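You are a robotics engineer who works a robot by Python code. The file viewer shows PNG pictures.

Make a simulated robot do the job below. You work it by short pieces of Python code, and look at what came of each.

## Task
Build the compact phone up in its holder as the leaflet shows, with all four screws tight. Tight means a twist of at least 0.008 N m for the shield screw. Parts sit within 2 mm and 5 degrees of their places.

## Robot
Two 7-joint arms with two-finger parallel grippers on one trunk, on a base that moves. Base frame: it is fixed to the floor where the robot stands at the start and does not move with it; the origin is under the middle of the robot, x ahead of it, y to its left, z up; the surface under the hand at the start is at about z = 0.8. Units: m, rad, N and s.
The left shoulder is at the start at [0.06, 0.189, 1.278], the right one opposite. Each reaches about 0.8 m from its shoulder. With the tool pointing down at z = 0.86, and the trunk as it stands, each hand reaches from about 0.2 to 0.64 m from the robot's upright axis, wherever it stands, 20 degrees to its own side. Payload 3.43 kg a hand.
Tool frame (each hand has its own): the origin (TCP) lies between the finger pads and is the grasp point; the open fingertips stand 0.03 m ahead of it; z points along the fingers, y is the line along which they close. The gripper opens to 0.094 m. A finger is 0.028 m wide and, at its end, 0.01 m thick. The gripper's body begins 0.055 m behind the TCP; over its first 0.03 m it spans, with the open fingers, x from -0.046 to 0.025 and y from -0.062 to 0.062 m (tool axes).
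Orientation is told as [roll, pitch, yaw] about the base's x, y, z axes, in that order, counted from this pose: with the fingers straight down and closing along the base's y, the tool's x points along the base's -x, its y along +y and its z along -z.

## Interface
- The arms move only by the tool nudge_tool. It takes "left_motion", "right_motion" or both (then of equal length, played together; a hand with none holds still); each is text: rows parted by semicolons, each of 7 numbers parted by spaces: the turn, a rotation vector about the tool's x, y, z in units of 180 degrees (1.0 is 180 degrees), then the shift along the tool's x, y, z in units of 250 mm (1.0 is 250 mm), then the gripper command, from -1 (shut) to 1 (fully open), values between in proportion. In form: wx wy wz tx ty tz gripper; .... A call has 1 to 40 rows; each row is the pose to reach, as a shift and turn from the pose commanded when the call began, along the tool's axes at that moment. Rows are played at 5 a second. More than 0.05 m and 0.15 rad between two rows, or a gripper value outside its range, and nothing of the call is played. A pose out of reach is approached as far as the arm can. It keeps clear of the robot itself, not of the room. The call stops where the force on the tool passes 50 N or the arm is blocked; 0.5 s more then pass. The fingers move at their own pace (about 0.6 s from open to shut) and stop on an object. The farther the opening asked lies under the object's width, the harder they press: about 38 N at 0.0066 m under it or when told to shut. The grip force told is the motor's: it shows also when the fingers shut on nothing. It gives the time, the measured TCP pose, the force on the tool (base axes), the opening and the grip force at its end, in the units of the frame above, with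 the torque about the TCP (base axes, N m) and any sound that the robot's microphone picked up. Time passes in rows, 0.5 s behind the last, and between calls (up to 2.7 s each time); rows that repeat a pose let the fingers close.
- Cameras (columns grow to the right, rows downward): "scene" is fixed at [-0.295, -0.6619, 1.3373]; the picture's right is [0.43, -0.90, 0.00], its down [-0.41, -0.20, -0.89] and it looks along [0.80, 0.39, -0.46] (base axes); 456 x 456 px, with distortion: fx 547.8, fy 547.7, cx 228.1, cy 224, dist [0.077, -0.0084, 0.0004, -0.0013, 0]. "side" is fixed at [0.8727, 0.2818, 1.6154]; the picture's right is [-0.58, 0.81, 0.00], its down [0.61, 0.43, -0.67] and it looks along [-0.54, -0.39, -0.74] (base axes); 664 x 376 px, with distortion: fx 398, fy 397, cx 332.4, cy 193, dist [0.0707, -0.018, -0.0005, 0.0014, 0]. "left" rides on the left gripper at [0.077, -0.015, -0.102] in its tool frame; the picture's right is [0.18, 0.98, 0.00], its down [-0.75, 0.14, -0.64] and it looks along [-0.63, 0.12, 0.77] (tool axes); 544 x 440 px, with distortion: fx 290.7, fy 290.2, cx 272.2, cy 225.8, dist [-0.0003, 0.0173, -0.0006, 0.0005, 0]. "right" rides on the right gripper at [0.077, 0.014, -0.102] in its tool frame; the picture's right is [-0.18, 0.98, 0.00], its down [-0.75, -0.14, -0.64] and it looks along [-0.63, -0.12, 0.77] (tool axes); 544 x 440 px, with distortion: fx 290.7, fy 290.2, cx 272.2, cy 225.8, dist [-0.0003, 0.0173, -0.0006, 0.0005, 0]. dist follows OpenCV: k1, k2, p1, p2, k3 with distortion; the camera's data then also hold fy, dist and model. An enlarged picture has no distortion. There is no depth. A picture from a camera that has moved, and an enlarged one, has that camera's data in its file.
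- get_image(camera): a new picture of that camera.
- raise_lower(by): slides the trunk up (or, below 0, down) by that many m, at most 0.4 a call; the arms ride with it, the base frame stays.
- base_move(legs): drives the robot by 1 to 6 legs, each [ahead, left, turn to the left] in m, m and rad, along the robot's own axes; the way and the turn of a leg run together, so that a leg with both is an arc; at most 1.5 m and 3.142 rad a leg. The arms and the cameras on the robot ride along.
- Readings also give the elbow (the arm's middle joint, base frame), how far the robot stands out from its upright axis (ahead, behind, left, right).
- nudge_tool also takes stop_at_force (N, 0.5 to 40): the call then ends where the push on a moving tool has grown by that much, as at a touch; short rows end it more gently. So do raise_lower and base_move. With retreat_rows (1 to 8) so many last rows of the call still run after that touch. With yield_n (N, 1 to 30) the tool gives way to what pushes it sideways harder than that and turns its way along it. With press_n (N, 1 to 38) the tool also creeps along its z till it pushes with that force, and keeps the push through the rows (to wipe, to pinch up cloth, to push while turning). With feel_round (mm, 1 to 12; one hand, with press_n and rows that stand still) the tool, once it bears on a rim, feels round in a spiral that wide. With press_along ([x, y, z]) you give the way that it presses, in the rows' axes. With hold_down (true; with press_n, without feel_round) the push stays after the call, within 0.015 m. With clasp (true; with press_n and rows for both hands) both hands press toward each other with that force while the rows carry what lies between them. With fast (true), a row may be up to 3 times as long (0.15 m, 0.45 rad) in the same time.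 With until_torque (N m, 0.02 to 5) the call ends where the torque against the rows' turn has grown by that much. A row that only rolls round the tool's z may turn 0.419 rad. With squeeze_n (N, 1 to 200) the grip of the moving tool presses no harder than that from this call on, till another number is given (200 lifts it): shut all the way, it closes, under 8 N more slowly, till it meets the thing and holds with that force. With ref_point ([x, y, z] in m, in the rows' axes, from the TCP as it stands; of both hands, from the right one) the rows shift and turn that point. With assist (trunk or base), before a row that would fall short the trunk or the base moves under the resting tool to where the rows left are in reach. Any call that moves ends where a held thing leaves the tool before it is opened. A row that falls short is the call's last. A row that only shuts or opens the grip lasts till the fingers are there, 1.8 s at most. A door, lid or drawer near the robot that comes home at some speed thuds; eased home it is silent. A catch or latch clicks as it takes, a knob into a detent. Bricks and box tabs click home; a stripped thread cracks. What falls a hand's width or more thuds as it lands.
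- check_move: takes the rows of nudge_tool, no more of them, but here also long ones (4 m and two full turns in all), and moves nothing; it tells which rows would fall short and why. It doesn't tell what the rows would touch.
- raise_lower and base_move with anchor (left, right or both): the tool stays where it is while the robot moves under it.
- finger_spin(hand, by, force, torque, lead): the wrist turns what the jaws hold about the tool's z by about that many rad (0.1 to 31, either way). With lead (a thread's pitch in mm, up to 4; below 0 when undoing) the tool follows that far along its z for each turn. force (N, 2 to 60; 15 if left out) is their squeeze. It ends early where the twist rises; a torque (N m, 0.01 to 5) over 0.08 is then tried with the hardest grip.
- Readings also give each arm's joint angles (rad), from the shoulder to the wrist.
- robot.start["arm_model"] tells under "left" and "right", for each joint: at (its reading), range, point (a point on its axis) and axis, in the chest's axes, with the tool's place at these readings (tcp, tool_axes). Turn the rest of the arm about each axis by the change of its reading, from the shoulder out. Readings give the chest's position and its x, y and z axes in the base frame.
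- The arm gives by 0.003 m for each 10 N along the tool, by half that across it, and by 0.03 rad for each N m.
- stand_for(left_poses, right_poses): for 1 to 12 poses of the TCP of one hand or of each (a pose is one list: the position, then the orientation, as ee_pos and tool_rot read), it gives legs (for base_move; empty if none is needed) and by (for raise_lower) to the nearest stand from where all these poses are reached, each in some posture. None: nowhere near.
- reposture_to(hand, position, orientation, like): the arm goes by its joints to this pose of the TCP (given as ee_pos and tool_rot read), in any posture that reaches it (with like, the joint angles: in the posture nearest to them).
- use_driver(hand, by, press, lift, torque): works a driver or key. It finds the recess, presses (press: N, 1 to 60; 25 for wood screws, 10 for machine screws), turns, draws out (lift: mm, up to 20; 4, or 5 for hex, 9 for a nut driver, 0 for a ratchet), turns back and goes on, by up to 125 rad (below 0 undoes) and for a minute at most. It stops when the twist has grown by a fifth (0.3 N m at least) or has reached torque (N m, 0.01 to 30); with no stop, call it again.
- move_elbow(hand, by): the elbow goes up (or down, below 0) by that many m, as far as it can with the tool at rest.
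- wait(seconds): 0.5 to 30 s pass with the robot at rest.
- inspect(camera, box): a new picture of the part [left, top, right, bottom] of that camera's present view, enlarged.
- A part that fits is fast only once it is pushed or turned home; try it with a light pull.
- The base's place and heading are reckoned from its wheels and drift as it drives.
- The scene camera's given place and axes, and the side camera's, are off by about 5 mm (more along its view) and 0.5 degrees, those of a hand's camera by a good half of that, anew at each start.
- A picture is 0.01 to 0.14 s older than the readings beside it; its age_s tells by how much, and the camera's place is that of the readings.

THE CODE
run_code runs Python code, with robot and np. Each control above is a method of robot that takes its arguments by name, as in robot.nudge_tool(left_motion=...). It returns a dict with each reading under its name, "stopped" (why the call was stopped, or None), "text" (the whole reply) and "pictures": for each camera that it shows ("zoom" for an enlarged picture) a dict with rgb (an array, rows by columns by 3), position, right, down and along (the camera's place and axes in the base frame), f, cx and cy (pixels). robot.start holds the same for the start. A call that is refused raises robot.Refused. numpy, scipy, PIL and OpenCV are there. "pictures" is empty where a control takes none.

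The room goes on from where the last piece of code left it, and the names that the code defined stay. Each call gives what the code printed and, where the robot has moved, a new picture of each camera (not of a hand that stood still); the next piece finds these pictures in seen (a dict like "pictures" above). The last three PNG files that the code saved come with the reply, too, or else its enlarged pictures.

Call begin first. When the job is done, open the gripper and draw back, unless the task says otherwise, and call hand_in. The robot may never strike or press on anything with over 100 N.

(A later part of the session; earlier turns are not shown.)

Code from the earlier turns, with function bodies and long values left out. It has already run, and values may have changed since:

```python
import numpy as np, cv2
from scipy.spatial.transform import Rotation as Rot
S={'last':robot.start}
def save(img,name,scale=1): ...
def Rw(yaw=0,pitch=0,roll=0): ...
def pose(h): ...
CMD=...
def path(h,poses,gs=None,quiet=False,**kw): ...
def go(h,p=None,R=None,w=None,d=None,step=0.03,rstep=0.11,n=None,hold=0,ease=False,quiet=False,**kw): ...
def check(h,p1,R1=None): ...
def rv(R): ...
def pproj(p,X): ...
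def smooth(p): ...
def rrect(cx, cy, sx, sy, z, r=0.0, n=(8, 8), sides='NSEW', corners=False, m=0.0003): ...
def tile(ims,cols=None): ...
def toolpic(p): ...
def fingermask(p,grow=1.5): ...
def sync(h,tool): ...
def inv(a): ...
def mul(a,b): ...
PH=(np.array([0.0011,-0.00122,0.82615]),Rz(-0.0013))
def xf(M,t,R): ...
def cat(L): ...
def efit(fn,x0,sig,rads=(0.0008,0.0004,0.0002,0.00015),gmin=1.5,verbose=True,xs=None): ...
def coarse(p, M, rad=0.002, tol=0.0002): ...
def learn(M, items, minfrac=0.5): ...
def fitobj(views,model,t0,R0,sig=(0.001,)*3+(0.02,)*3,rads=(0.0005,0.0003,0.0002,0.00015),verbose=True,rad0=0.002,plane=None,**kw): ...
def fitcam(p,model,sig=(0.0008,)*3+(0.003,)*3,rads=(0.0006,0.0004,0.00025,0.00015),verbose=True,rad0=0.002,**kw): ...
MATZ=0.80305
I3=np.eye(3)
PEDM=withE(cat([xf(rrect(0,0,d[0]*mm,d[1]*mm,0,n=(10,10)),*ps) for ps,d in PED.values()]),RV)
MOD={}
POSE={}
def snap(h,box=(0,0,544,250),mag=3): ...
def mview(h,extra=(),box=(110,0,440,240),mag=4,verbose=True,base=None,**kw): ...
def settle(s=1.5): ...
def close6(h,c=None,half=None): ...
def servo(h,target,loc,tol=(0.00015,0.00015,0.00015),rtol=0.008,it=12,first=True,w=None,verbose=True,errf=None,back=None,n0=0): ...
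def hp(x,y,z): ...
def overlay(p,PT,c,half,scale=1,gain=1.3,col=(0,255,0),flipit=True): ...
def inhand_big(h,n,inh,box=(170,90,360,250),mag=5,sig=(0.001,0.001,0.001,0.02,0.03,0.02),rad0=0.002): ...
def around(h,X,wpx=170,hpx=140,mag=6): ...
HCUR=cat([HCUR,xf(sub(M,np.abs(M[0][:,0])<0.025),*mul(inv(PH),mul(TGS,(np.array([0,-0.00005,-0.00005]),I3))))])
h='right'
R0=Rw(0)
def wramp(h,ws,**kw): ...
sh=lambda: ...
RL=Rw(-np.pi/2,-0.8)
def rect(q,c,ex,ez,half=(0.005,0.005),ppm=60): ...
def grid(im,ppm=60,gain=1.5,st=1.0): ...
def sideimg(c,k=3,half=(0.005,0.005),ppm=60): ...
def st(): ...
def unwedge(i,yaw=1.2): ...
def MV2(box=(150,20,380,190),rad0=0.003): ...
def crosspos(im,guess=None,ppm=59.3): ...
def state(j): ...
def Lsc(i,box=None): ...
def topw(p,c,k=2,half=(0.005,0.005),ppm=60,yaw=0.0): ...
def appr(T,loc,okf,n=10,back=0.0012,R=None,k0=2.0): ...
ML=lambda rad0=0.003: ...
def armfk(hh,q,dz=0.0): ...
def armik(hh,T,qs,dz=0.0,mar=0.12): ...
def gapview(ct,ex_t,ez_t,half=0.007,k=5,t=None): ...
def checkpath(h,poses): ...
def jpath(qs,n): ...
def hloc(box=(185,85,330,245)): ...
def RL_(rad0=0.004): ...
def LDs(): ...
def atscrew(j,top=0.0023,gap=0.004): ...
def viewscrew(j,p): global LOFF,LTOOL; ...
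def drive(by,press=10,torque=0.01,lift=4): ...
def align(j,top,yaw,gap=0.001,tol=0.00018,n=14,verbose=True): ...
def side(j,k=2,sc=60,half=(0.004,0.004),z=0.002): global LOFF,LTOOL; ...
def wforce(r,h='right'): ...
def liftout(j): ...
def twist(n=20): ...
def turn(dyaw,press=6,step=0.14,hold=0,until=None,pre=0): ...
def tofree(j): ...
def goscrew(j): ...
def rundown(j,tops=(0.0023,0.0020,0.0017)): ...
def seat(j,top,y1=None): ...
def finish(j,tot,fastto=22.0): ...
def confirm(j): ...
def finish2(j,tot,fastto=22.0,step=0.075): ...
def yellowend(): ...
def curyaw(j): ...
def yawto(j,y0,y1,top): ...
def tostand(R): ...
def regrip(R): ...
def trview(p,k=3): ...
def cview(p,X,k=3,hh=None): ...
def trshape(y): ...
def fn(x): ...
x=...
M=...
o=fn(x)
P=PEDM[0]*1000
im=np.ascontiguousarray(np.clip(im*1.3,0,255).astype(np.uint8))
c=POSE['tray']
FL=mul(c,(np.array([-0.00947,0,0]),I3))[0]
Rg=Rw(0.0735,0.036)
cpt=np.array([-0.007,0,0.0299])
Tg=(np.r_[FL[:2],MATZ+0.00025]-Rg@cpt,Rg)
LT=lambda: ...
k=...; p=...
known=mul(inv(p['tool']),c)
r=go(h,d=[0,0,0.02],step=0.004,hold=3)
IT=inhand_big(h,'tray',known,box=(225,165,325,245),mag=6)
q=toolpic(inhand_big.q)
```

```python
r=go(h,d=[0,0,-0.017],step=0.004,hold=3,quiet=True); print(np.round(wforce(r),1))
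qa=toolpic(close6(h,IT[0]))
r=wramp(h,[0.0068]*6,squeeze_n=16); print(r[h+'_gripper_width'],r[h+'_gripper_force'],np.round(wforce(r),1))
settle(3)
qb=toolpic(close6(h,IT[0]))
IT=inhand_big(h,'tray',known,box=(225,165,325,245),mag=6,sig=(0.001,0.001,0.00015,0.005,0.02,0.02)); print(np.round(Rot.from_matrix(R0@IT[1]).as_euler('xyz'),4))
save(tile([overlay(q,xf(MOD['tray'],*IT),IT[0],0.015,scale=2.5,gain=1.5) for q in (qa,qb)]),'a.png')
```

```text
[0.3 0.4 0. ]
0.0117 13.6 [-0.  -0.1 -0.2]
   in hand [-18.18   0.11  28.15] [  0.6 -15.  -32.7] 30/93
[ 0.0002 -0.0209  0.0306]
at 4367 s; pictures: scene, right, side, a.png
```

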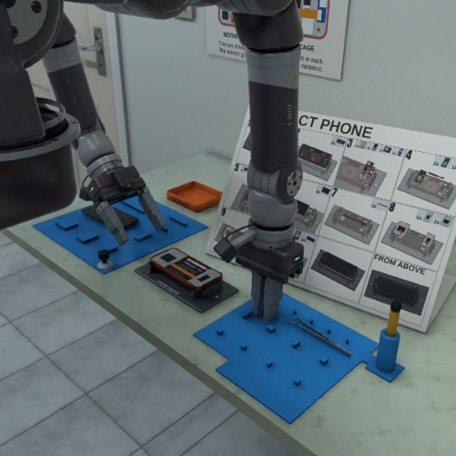

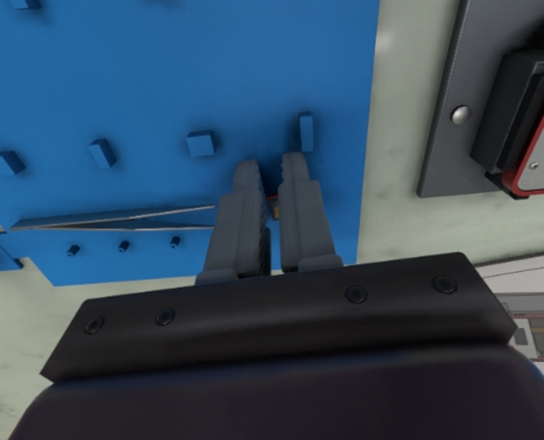

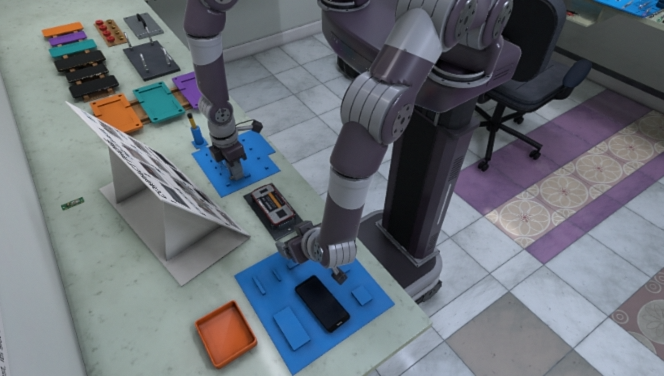

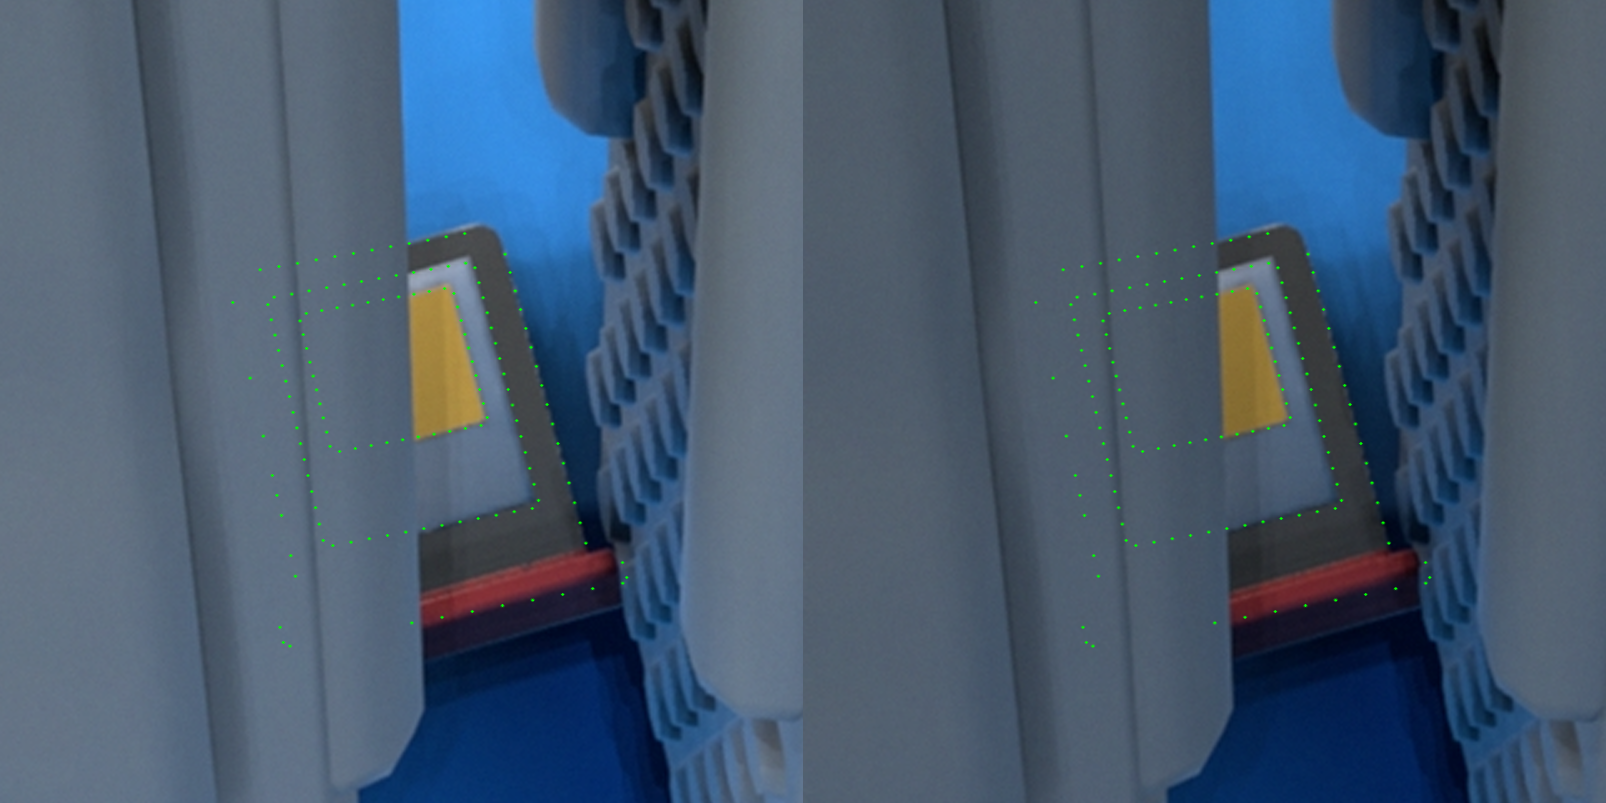

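```python
r=go(h,d=[0,0,0.05],step=0.01,quiet=True)
PL=np.array([-0.047,0.075,0.872]); print(check('left',PL,RL))
r=go('left',d=[0,0,0.03],quiet=True); r=go('left',PL+[0,0,0.016],RL,quiet=True); print(r['stopped']); r=go('left',PL,RL,hold=4,quiet=True); print(r['stopped'],S['last']['left_force'])
yawH=rv(PH[1])[2]; print(yawH)
Rin=Rw(yawH,0.0); SLOT=hp(-29.7,-44.95,1.63)
Tpre=SLOT+np.array([-0.0237-0.010,0,0.0288])
r=go(h,Tpre+[0,0,0.03],Rin,step=0.02,quiet=True); print(r['stopped'])
r=go(h,Tpre,Rin,step=0.008,hold=5,quiet=True); print(r['stopped'],np.round(wforce(r),1))
LTOOL=(CMD['left'][0].copy(),pose('left')[1]); LOFF=np.zeros(3)
save(grid(sideimg(SLOT+[-0.01,0,0],k=3,half=(0.018,0.009),ppm=45),45),'a.png')
```

```text
every row is in reach
None
None [0.5, 0.0, -0.1]
-0.0013
None
None [ 0.1  0.  -0.1]
at 4376 s; pictures: scene, right, left, side, a.png
```

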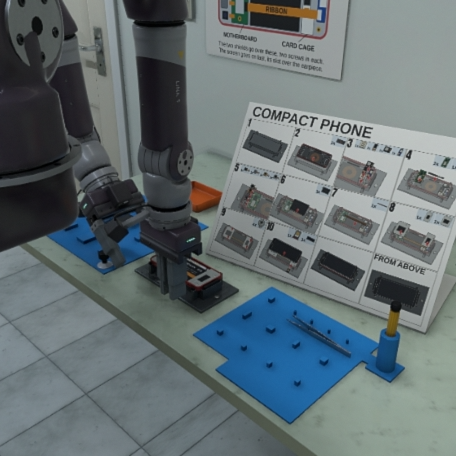

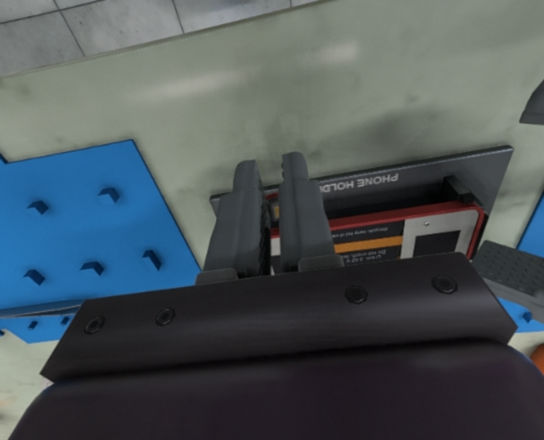

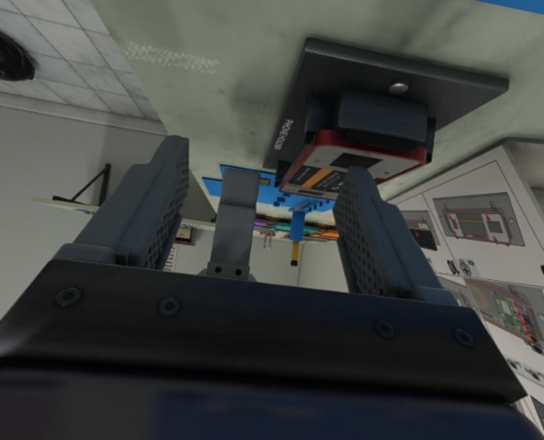

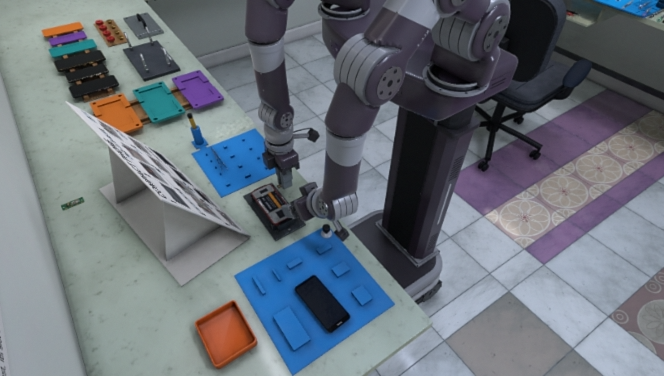

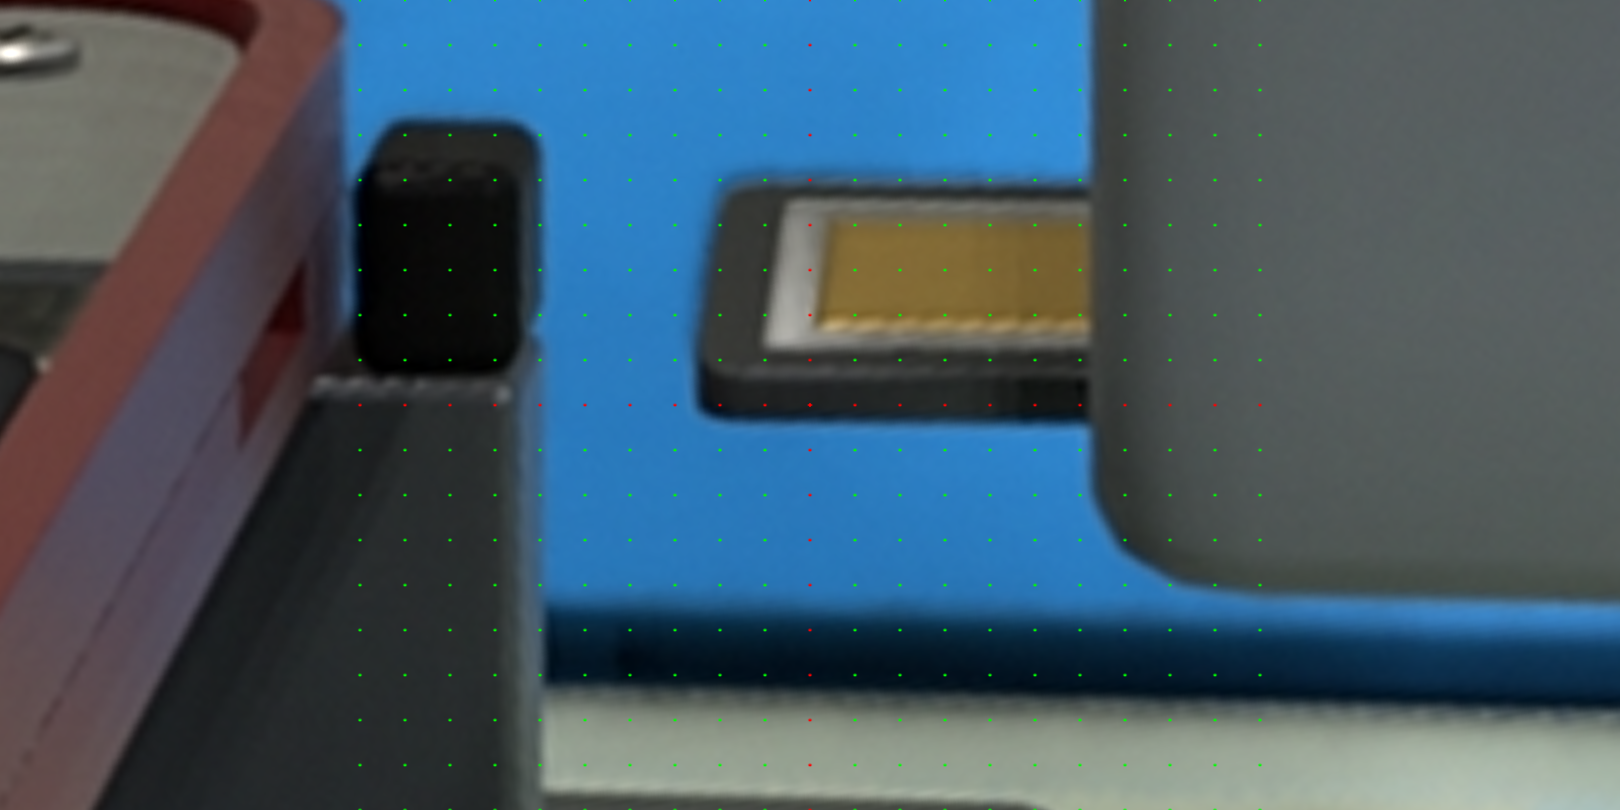

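```python
def RH_(rad0=0.003):
    p=snap('right',(280,150,490,265),5); p['mask']=fingermask(p); return fitcam(p,xf(HCUR,*PH),verbose=False,rad0=rad0)
def LH_(rad0=0.003):
    p=snap('left',around('left',hp(-15,0,4),130,100),6); p['mask']=fingermask(p); return fitcam(p,xf(HCUR,*PH),verbose=False,rad0=rad0)
p=RH_(); print(p['q_fit'],np.round((p['tool'][0]-CMD[h][0])*1000,2),np.round(rv(p['tool'][1]@Rin.T)*1000,1))
pl=LH_(); print(pl['q_fit'],np.round((pl['tool'][0]-CMD['left'][0])*1000,2))
Tw=mul(p['tool'],IT); ql=cview(pl,SLOT+[-0.01,0,0],3); qr=cview(p,Tw[0],2)
SLM=(np.array([hp(-29.7,y_,z_) for y_,z_ in [(-44.95+a,b) for a in np.linspace(-5.64,5.64,9) for b in (0.76,2.5)]]),None)
def both(T): 
    M=xf(MOD['tray'],*T); M2=(np.vstack([M[0],SLM[0]]),None)
    return tile([overlay(ql,M2,SLOT+[-0.011,0,0],0.016,scale=3.8,gain=1.6),overlay(qr,M2,T[0],0.014,scale=2.7,gain=1.5)])
save(both(Tw),'a.png')
```

```text
0.5148514851485149 [-0.3   1.45  0.16] [-1.2  0.9 -6.4]
   cam inl 245/524 tool [-49.07  75.77 871.57] [-0.0039 -0.7928 -1.5696] -cmd [-2.07  0.77 -0.43] [ 7.2  2.8 -1.6]
0.4675572519083969 [-2.07  0.77 -0.43]
at 4376 s; pictures: a.png
```

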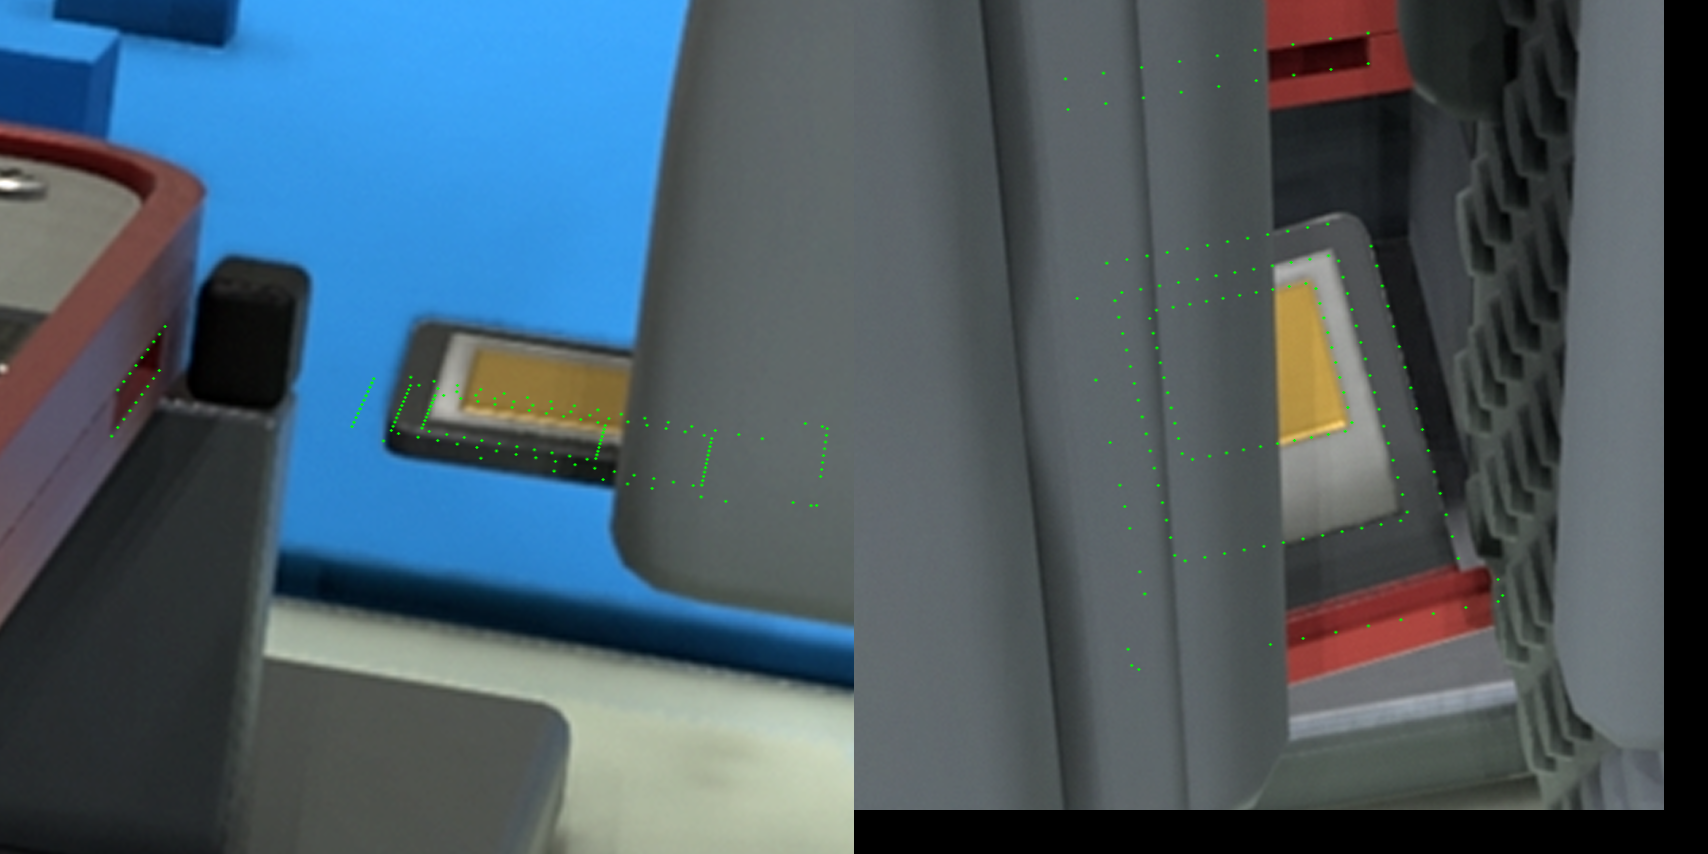

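```python
TRM=cat([rrect(0,0,0.01153,0.00805,0,n=(20,12)),rrect(0.00148,0,0.00649,0.00596,0.00003,n=(12,10),sides='NE'),rrect(-0.00087,0,0.01613,0.0106,-0.00005,r=0.001,n=(16,12),sides='NE')])
def rmask(q,tool,w):
    m=np.full(q['rgb'].shape[:2],255,np.uint8); W=w/2
    B=np.array([(x_,y_,z_) for x_ in (-0.0145,0.0145) for y_,z_ in ((W-0.0006,0.0305),(W+0.011,0.0305),(W-0.0025,0.0),(W-0.0025,-0.06),(W+0.025,-0.06),(W+0.016,0.003))])@tool[1].T+tool[0]
    cv2.fillConvexPoly(m,cv2.convexHull(np.clip(pproj(q,B)[0],-2e4,2e4).astype(np.int32)),0); m[:5]=0;m[-5:]=0;m[:,:5]=0;m[:,-5:]=0; return m
def trfit(p,ql,qr,T0,sig=(0.001,0.001,0.001,0.05,0.03,0.03),rads=(0.0005,0.0003,0.0002,0.00015)):
    for q in (ql,qr): q['mask']=rmask(q,p['tool'],0.0117); smooth(q)
    T=fitobj([ql,qr],TRM,*T0,sig=sig,rad0=0,rads=rads,verbose=False); print('  inl %d/%d'%(efit.inl,efit.n),np.round(T[0]*1000,2),np.round(Rot.from_matrix(T[1]).as_euler('xyz'),4)); return T
T0=(Tw[0]+[-0.0011,0.0,0.0014],Rot.from_euler('xyz',[-0.16,0,0]).as_matrix())
T=trfit(p,ql,qr,T0,rads=(0.0008,0.0005,0.0003,0.0002,0.00015)); IT=mul(inv(p['tool']),T); print(np.round(IT[0]*1000,2),np.round(Rot.from_matrix(R0@IT[1]).as_euler('xyz'),4))
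save(both(T),'a.png')
```

```text
inl 102/129 [-45.75 -44.42 830.26] [-0.1731  0.0098  0.0164]
[-16.93   0.44  26.47] [-0.1719  0.0088  0.0241]
at 4376 s; pictures: a.png
```

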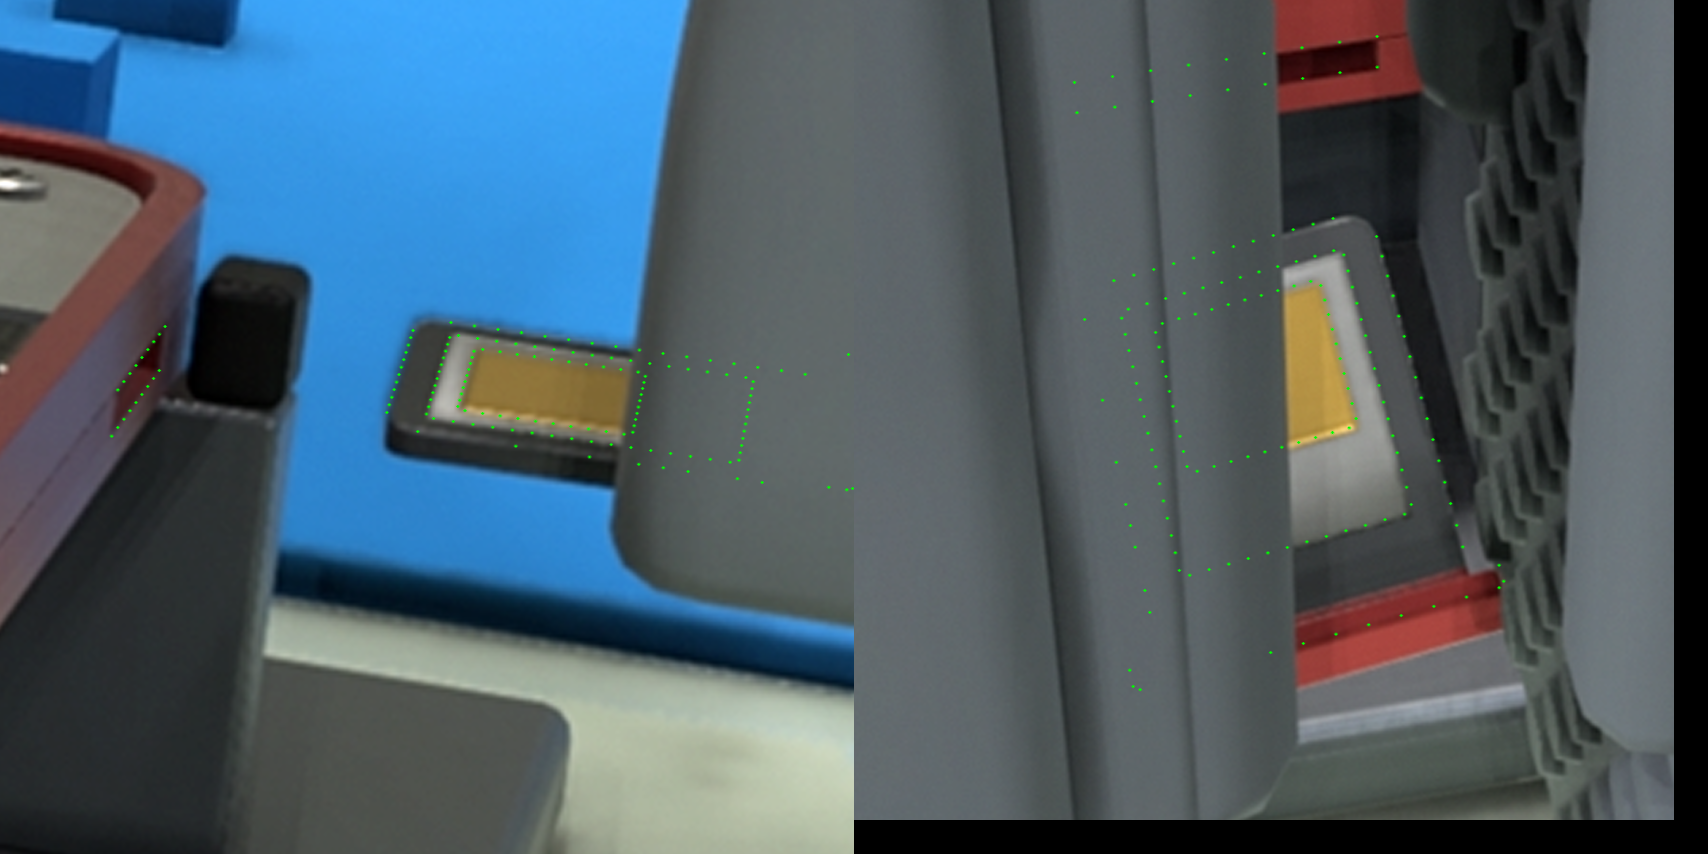

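```python
NOSE=np.array([0.0072,0,-0.00065])
def tooltray(gap,dy=0,dz=0):
    Rt=PH[1]@IT[1].T; return (SLOT+PH[1]@[-gap,dy,dz]-Rt@mul(IT,(NOSE,I3))[0],Rt)
def RH_(rad0=0.003):
    p=snap('right',around('right',hp(-10,0,4),200,110),5); p['mask']=fingermask(p,2.5); return fitcam(p,xf(HCUR,*PH),verbose=False,rad0=rad0)
def trm(k=2,upd=True,rad0=0.003):
    global ql,qr,IT,Tlast
    p=RH_(rad0); Tw=mul(p['tool'],IT); ql=cview(pl,SLOT+[-0.008,0,0],k); qr=cview(p,Tw[0]+[0.003,0,0],1)
    ql['mask']=rmask(ql,p['tool'],0.0117); d=coarse(ql,xf(TRM,*Tw),0.0008)[0] if upd else 0
    T=trfit(p,ql,qr,Tw,sig=(0.0004,0.0003,0.0004,0.02,0.02,0.02)); Tlast=T
    e=PH[1].T@(mul(T,(NOSE,I3))[0]-SLOT); I2=mul(inv(p['tool']),T)
    print('  fit %.2f nose'%p['q_fit'],np.round(e*1000,2),'in hand',np.round(I2[0]*1000,2),np.round(Rot.from_matrix(R0@I2[1]).as_euler('xyz'),3),'F',np.round(wforce(S['last']),1))
    p['e']=e; p['I']=I2; p['T']=T; return p
sync(h,p['tool'])
Tt=tooltray(0.008); print(check(h,*Tt))
r=go(h,*Tt,step=0.004,rstep=0.04,hold=5,quiet=True); p=trm(); sync(h,p['tool']); IT=p['I']
r=go(h,*tooltray(0.003),step=0.002,hold=5,quiet=True); p=trm()
save(both(p['T']),'a.png')
```

```text
every row is in reach
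  inl 93/125 [-43.78 -46.04 828.63] [ 0.0171 -0.0033 -0.0062]
  fit 0.60 nose [-7.92  0.04  0.22] in hand [-16.9    0.45  26.48] [-0.157  0.003  0.019] F [ 0.1 -0.  -0.2]
  inl 78/122 [-38.87 -46.73 828.26] [-0.0188 -0.0053  0.0003]
  fit 0.59 nose [-3.01 -0.61 -0.13] in hand [-16.93   0.42  26.59] [-0.182  0.001  0.025] F [-0.2 -0.3  0.6]
at 4380 s; pictures: scene, right, side, a.png
```

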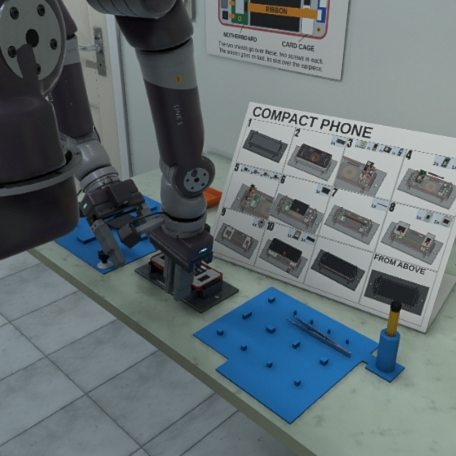

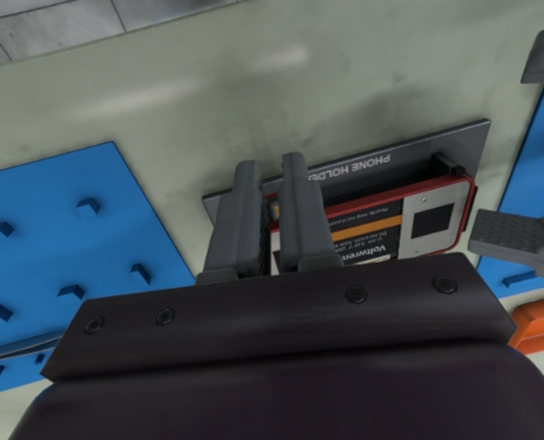

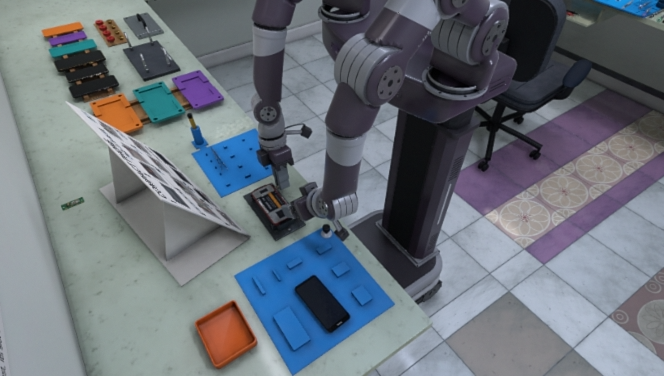

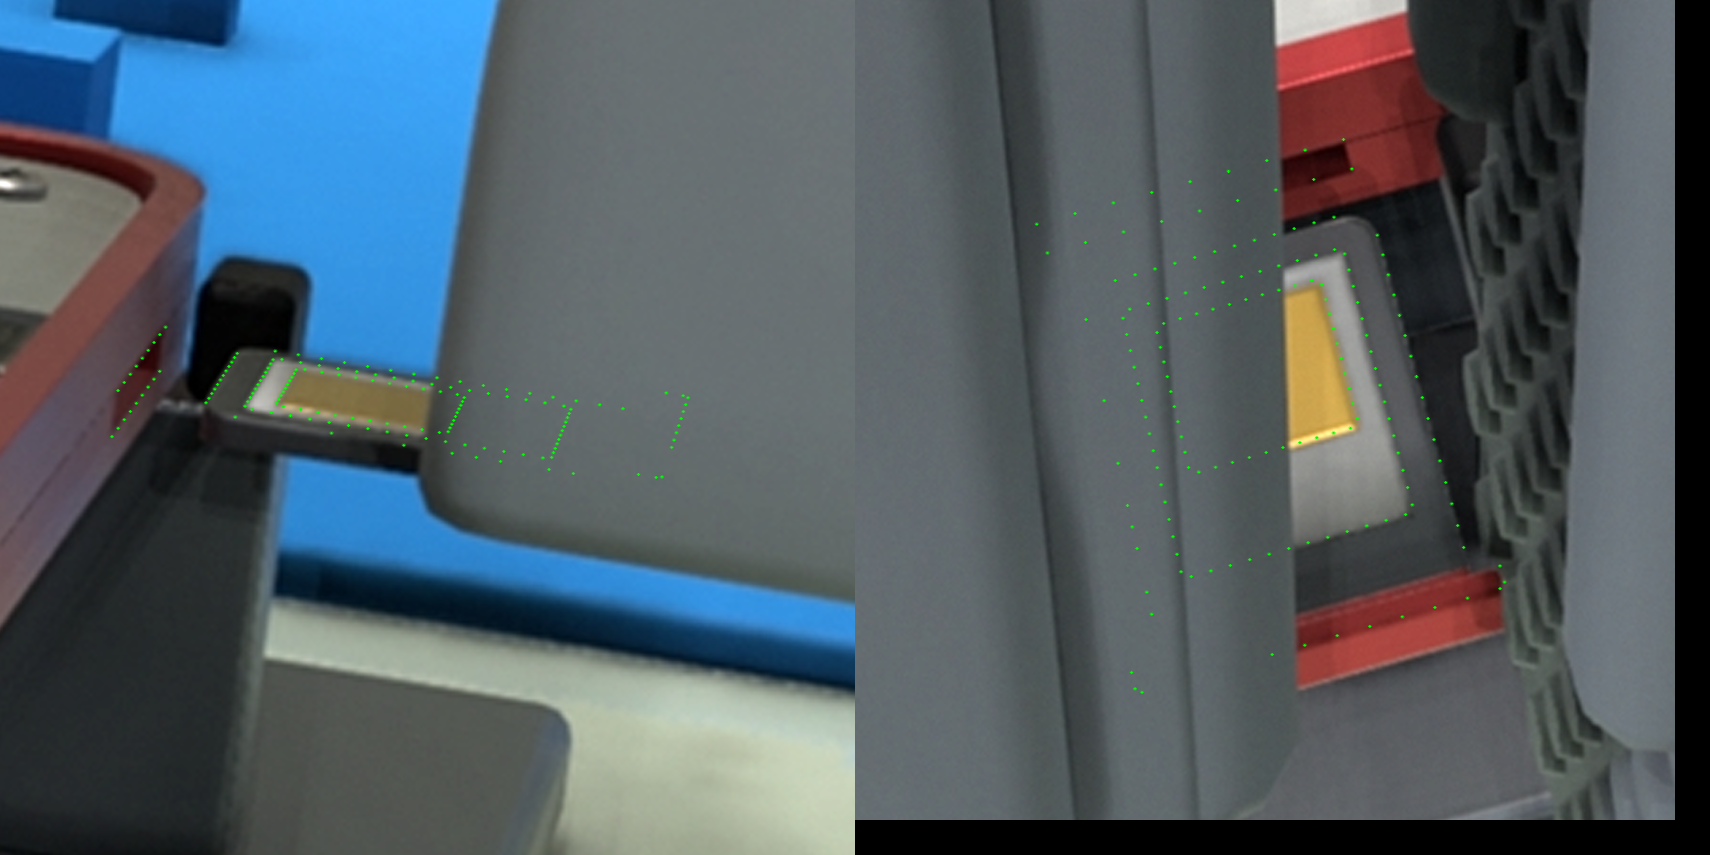

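```python
IT=(np.array([-0.01692,0.00044,0.02652]),R0.T@Rot.from_euler('xyz',[-0.170,0.003,0.022]).as_matrix())
CMD[h]=(CMD[h][0]+[0,-0.0004,0],CMD[h][1])
Tt=tooltray(0.0012); Is=[]
for k in range(8):
    path(h,[(Tt[0]+[-0.0015,0,0.0012],Tt[1])]*2+[(Tt[0]+[-0.0006,0,0.0005],Tt[1])]+[Tt]*6,quiet=True)
    p=trm(); e=p['e']+[0.0012,0,0]; Is.append(p['I'])
    if abs(e[1])<0.00025 and abs(e[2])<0.00018 and k>0: break
    CMD[h]=(CMD[h][0]+e/(k+1.6),CMD[h][1])
print(np.round(np.mean([Rot.from_matrix(R0@I[1]).as_euler('xyz') for I in Is],0),4),np.round(rv(p['tool'][1]@Tt[1].T)*1000,1))
def sv(k=4): 
    q=cview(pl,SLOT+[-0.004,0,0],k); return grid(rect(q,SLOT+[-0.003,0,0],np.array([-1.0,0,0]),np.array([0,0,1.0]),(0.007,0.005),70),70,gain=2.2)
def tv(p): return np.clip(rect(cview(p,SLOT,2),SLOT+[0,-0.002,0.00065],PH[1]@[0,-1.0,0],PH[1]@[1.0,0,0],(0.006,0.005),70)*1.5,0,255).astype(np.uint8)
save(tile([sv(),tv(p)]),'a.png')
```

```text
inl 87/122 [-37.32 -45.86 828.3 ] [-0.0074  0.0034  0.0007]
  fit 0.56 nose [-1.46  0.27 -0.16] in hand [-16.81   0.44  26.43] [-0.181  0.009  0.023] F [-0.1  0.2 -0.1]
  inl 83/122 [-37.04 -46.31 828.45] [-0.0071  0.0036  0.0013]
  fit 0.57 nose [-1.19 -0.18 -0.01] in hand [-16.89   0.44  26.51] [-0.18   0.01   0.024] F [-0.1 -0.1  0. ]
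[-0.1807  0.0092  0.0236] [ 3.1 -2.7 -0.5]
at 4384 s; pictures: scene, side, a.png
```

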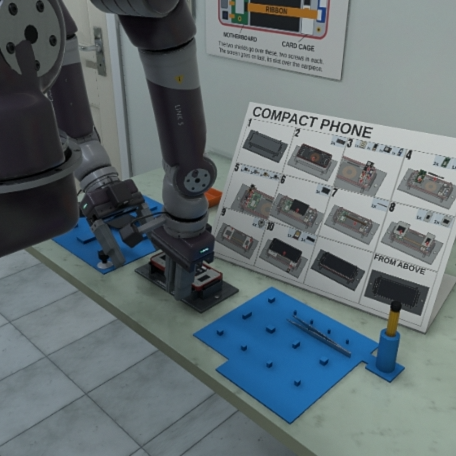

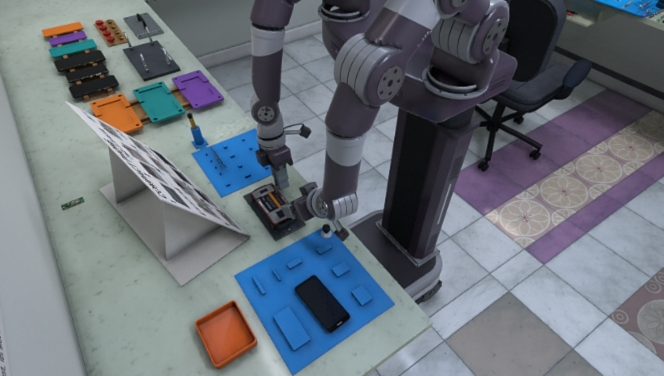

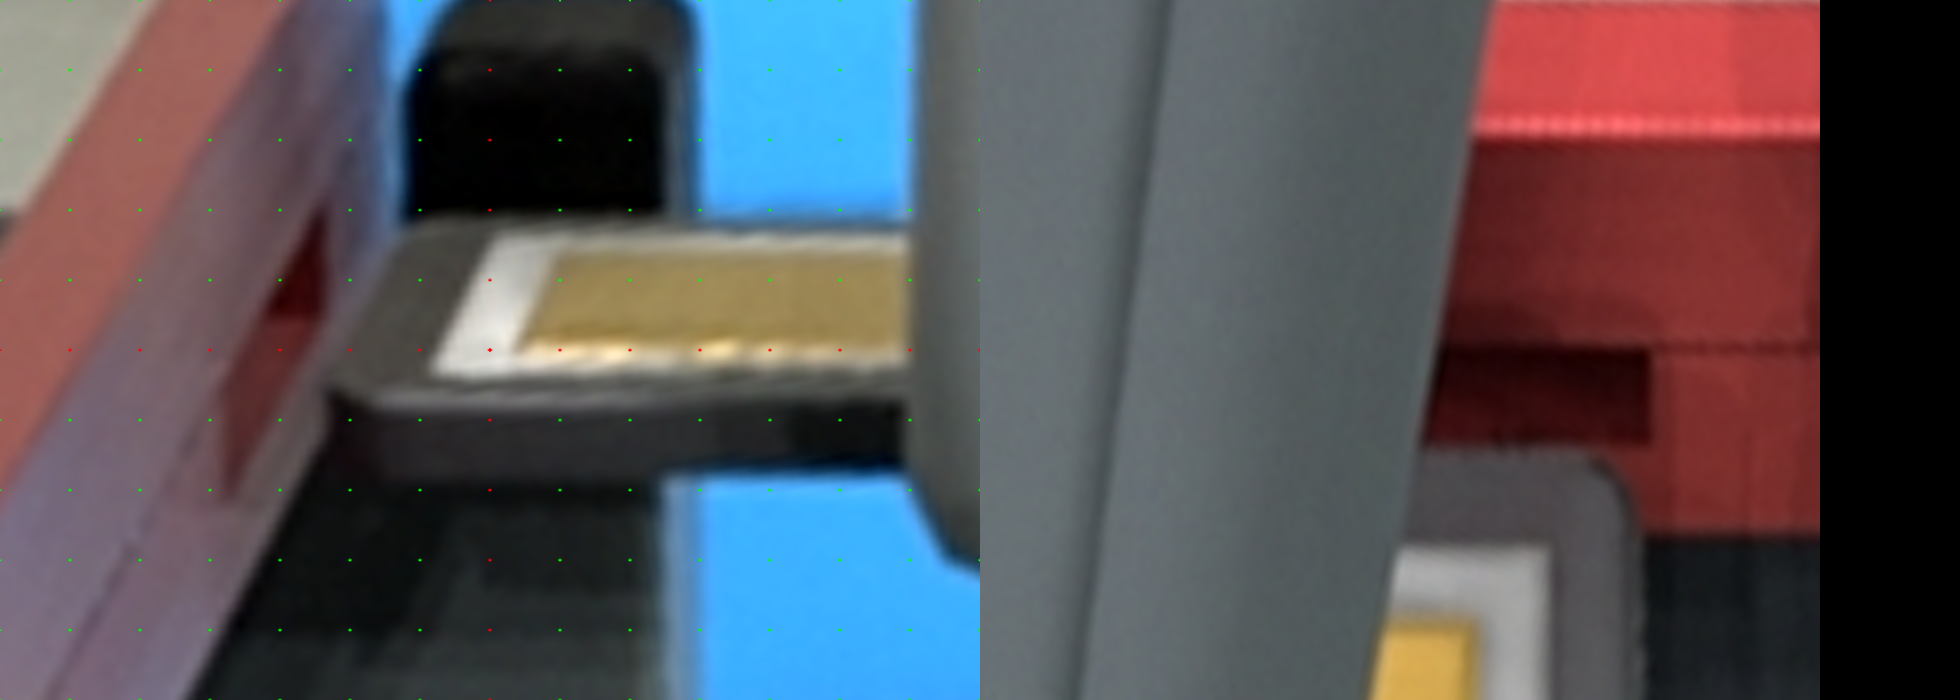

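```python
r=go(h,d=[0.0024,0.0001,0],n=5,hold=5,quiet=True); print(np.round(wforce(r),1),r['stopped'])
p=trm(); save(tile([sv(),tv(p)]),'a.png')
```

```text
[-1.9 -0.6 -0.1] None
  inl 80/122 [-35.69 -45.85 828.76] [-0.0039  0.0042 -0.0003]
  fit 0.56 nose [0.17 0.28 0.3 ] in hand [-16.95   0.45  26.53] [-0.177  0.009  0.022] F [-1.9 -0.6 -0.1]
at 4386 s; pictures: scene, side, a.png
```

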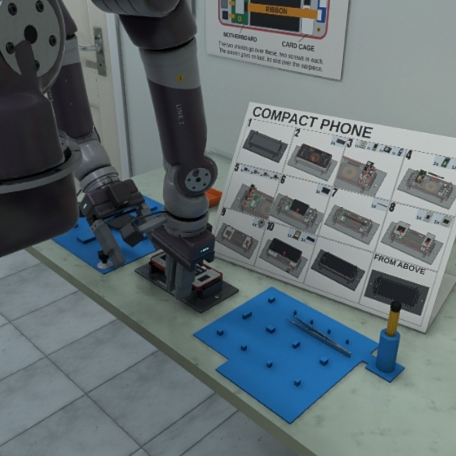

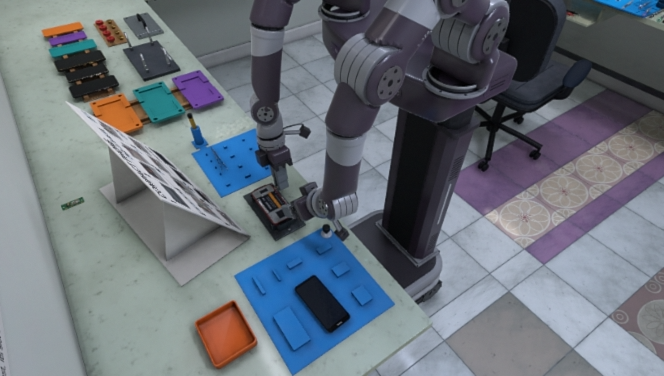

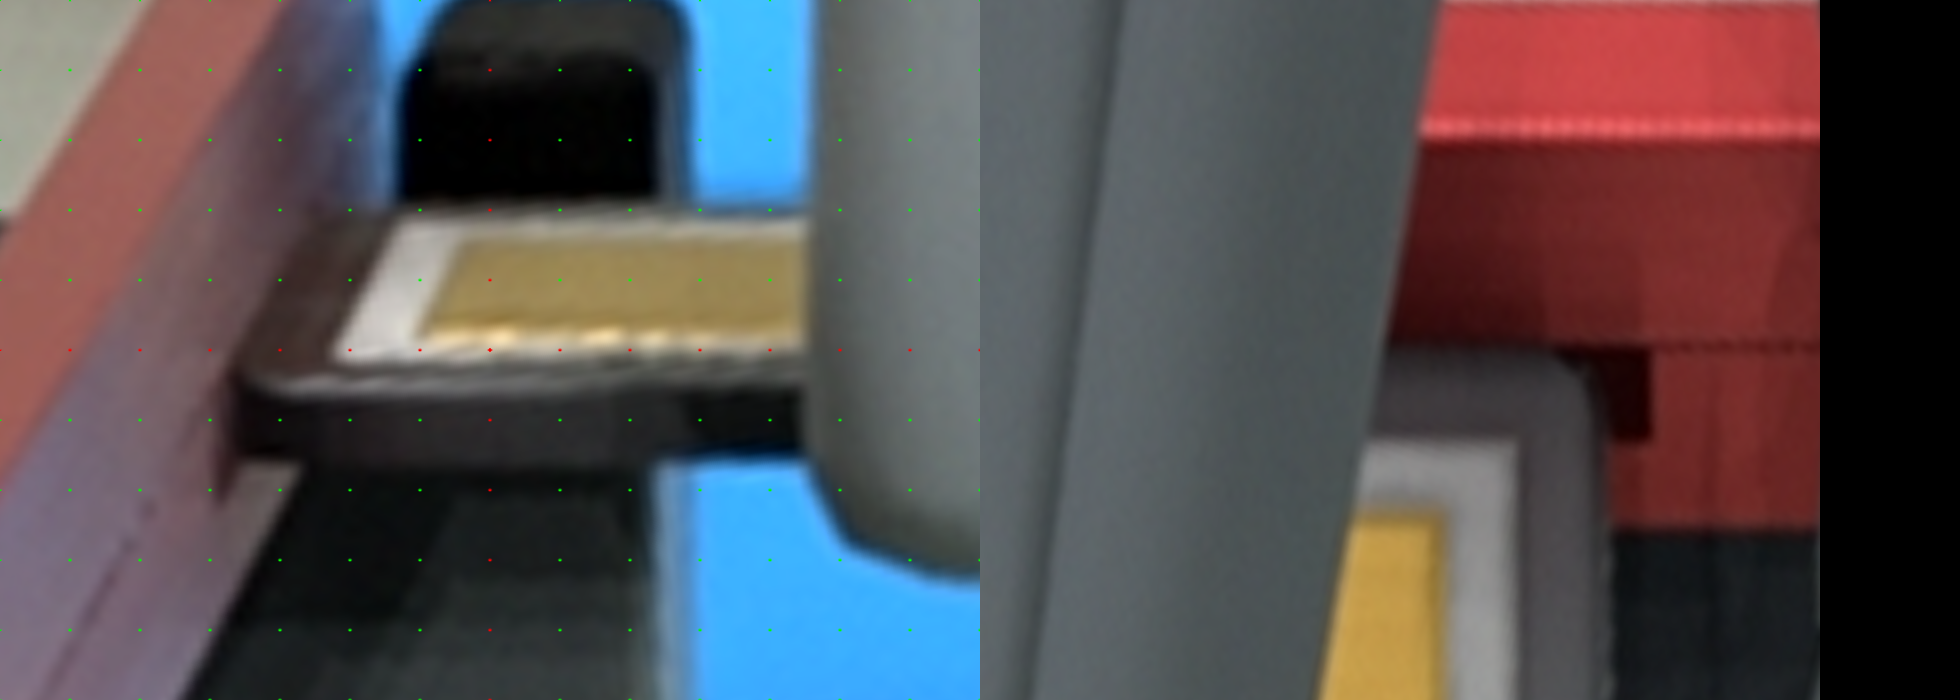

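```python
for k in range(3):
    r=go(h,d=[0.0,-0.00025 if k==0 else 0,-0.0003],n=2,hold=5,quiet=True)
    p=trm()
    if p['e'][0]>0.0004 or p['e'][2]<0.0001: break
save(tile([sv(),tv(p)]),'a.png')
```

```text
inl 71/118 [-34.56 -46.43 828.39] [0.0152 0.0153 0.0077]
  fit 0.58 nose [ 1.29 -0.24 -0.15] in hand [-16.62   0.49  26.31] [-0.159  0.022  0.027] F [-0.1  0.  -0.2]
at 4388 s; pictures: scene, side, a.png
```

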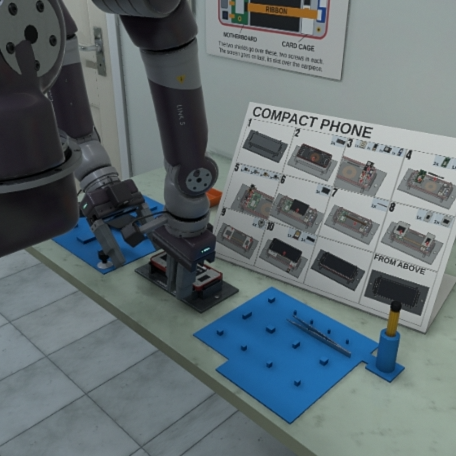

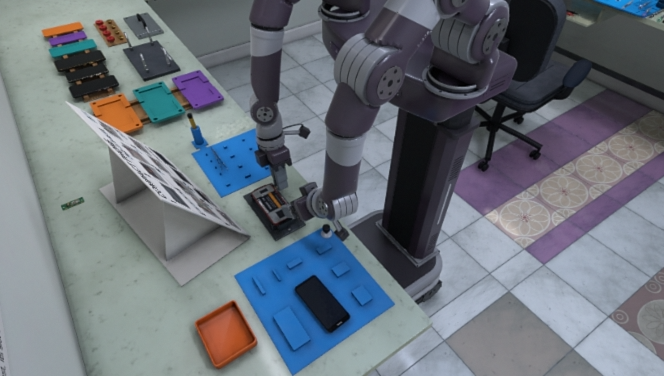

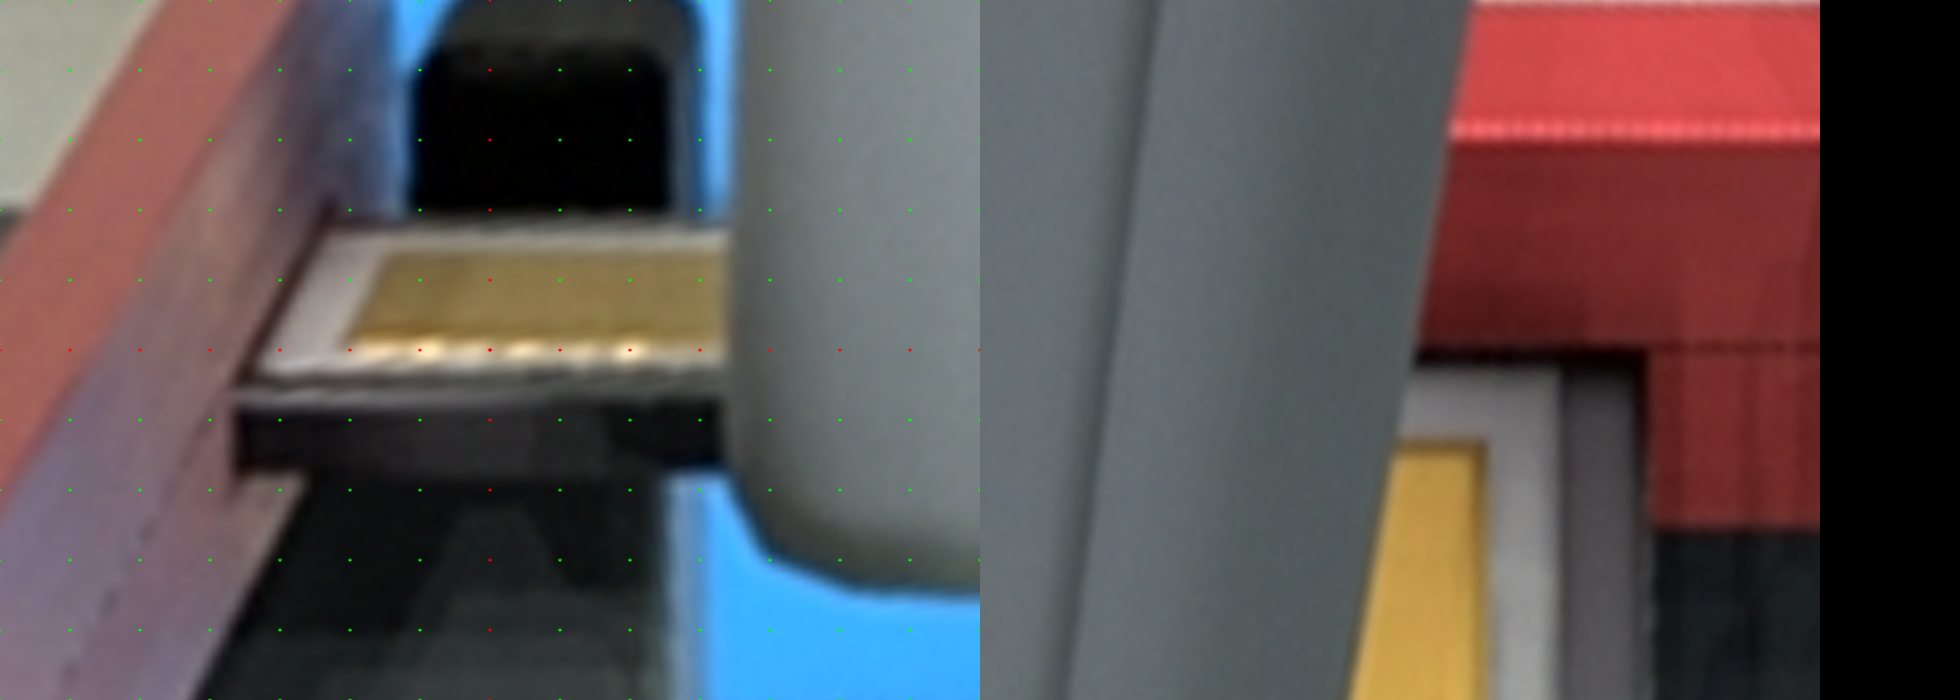

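```python
for k in range(3):
    r=go(h,d=[0.0015,0.00003,0.0],n=3,hold=5,quiet=True); F=wforce(r)
    p=RH_(); e=PH[1].T@(mul(mul(p['tool'],IT),(NOSE,I3))[0]-SLOT); print(np.round(e*1000,2),np.round(F,1),'%.2f'%p['q_fit'],[l for l in r['text'].split('\n') if 'heard' in l])
    if np.linalg.norm(F)>2: break
save(tile([sv(),tv(p)]),'a.png')
```

```text
[ 2.78 -0.36 -0.49] [-0.2  0.3  0.6] 0.58 []
[ 4.48  0.08 -0.01] [-0.1  0.4  0.1] 0.56 []
[ 5.64  0.17 -0.41] [-0.8 -0.2  0.2] 0.58 []
at 4393 s; pictures: scene, right, side, a.png
```

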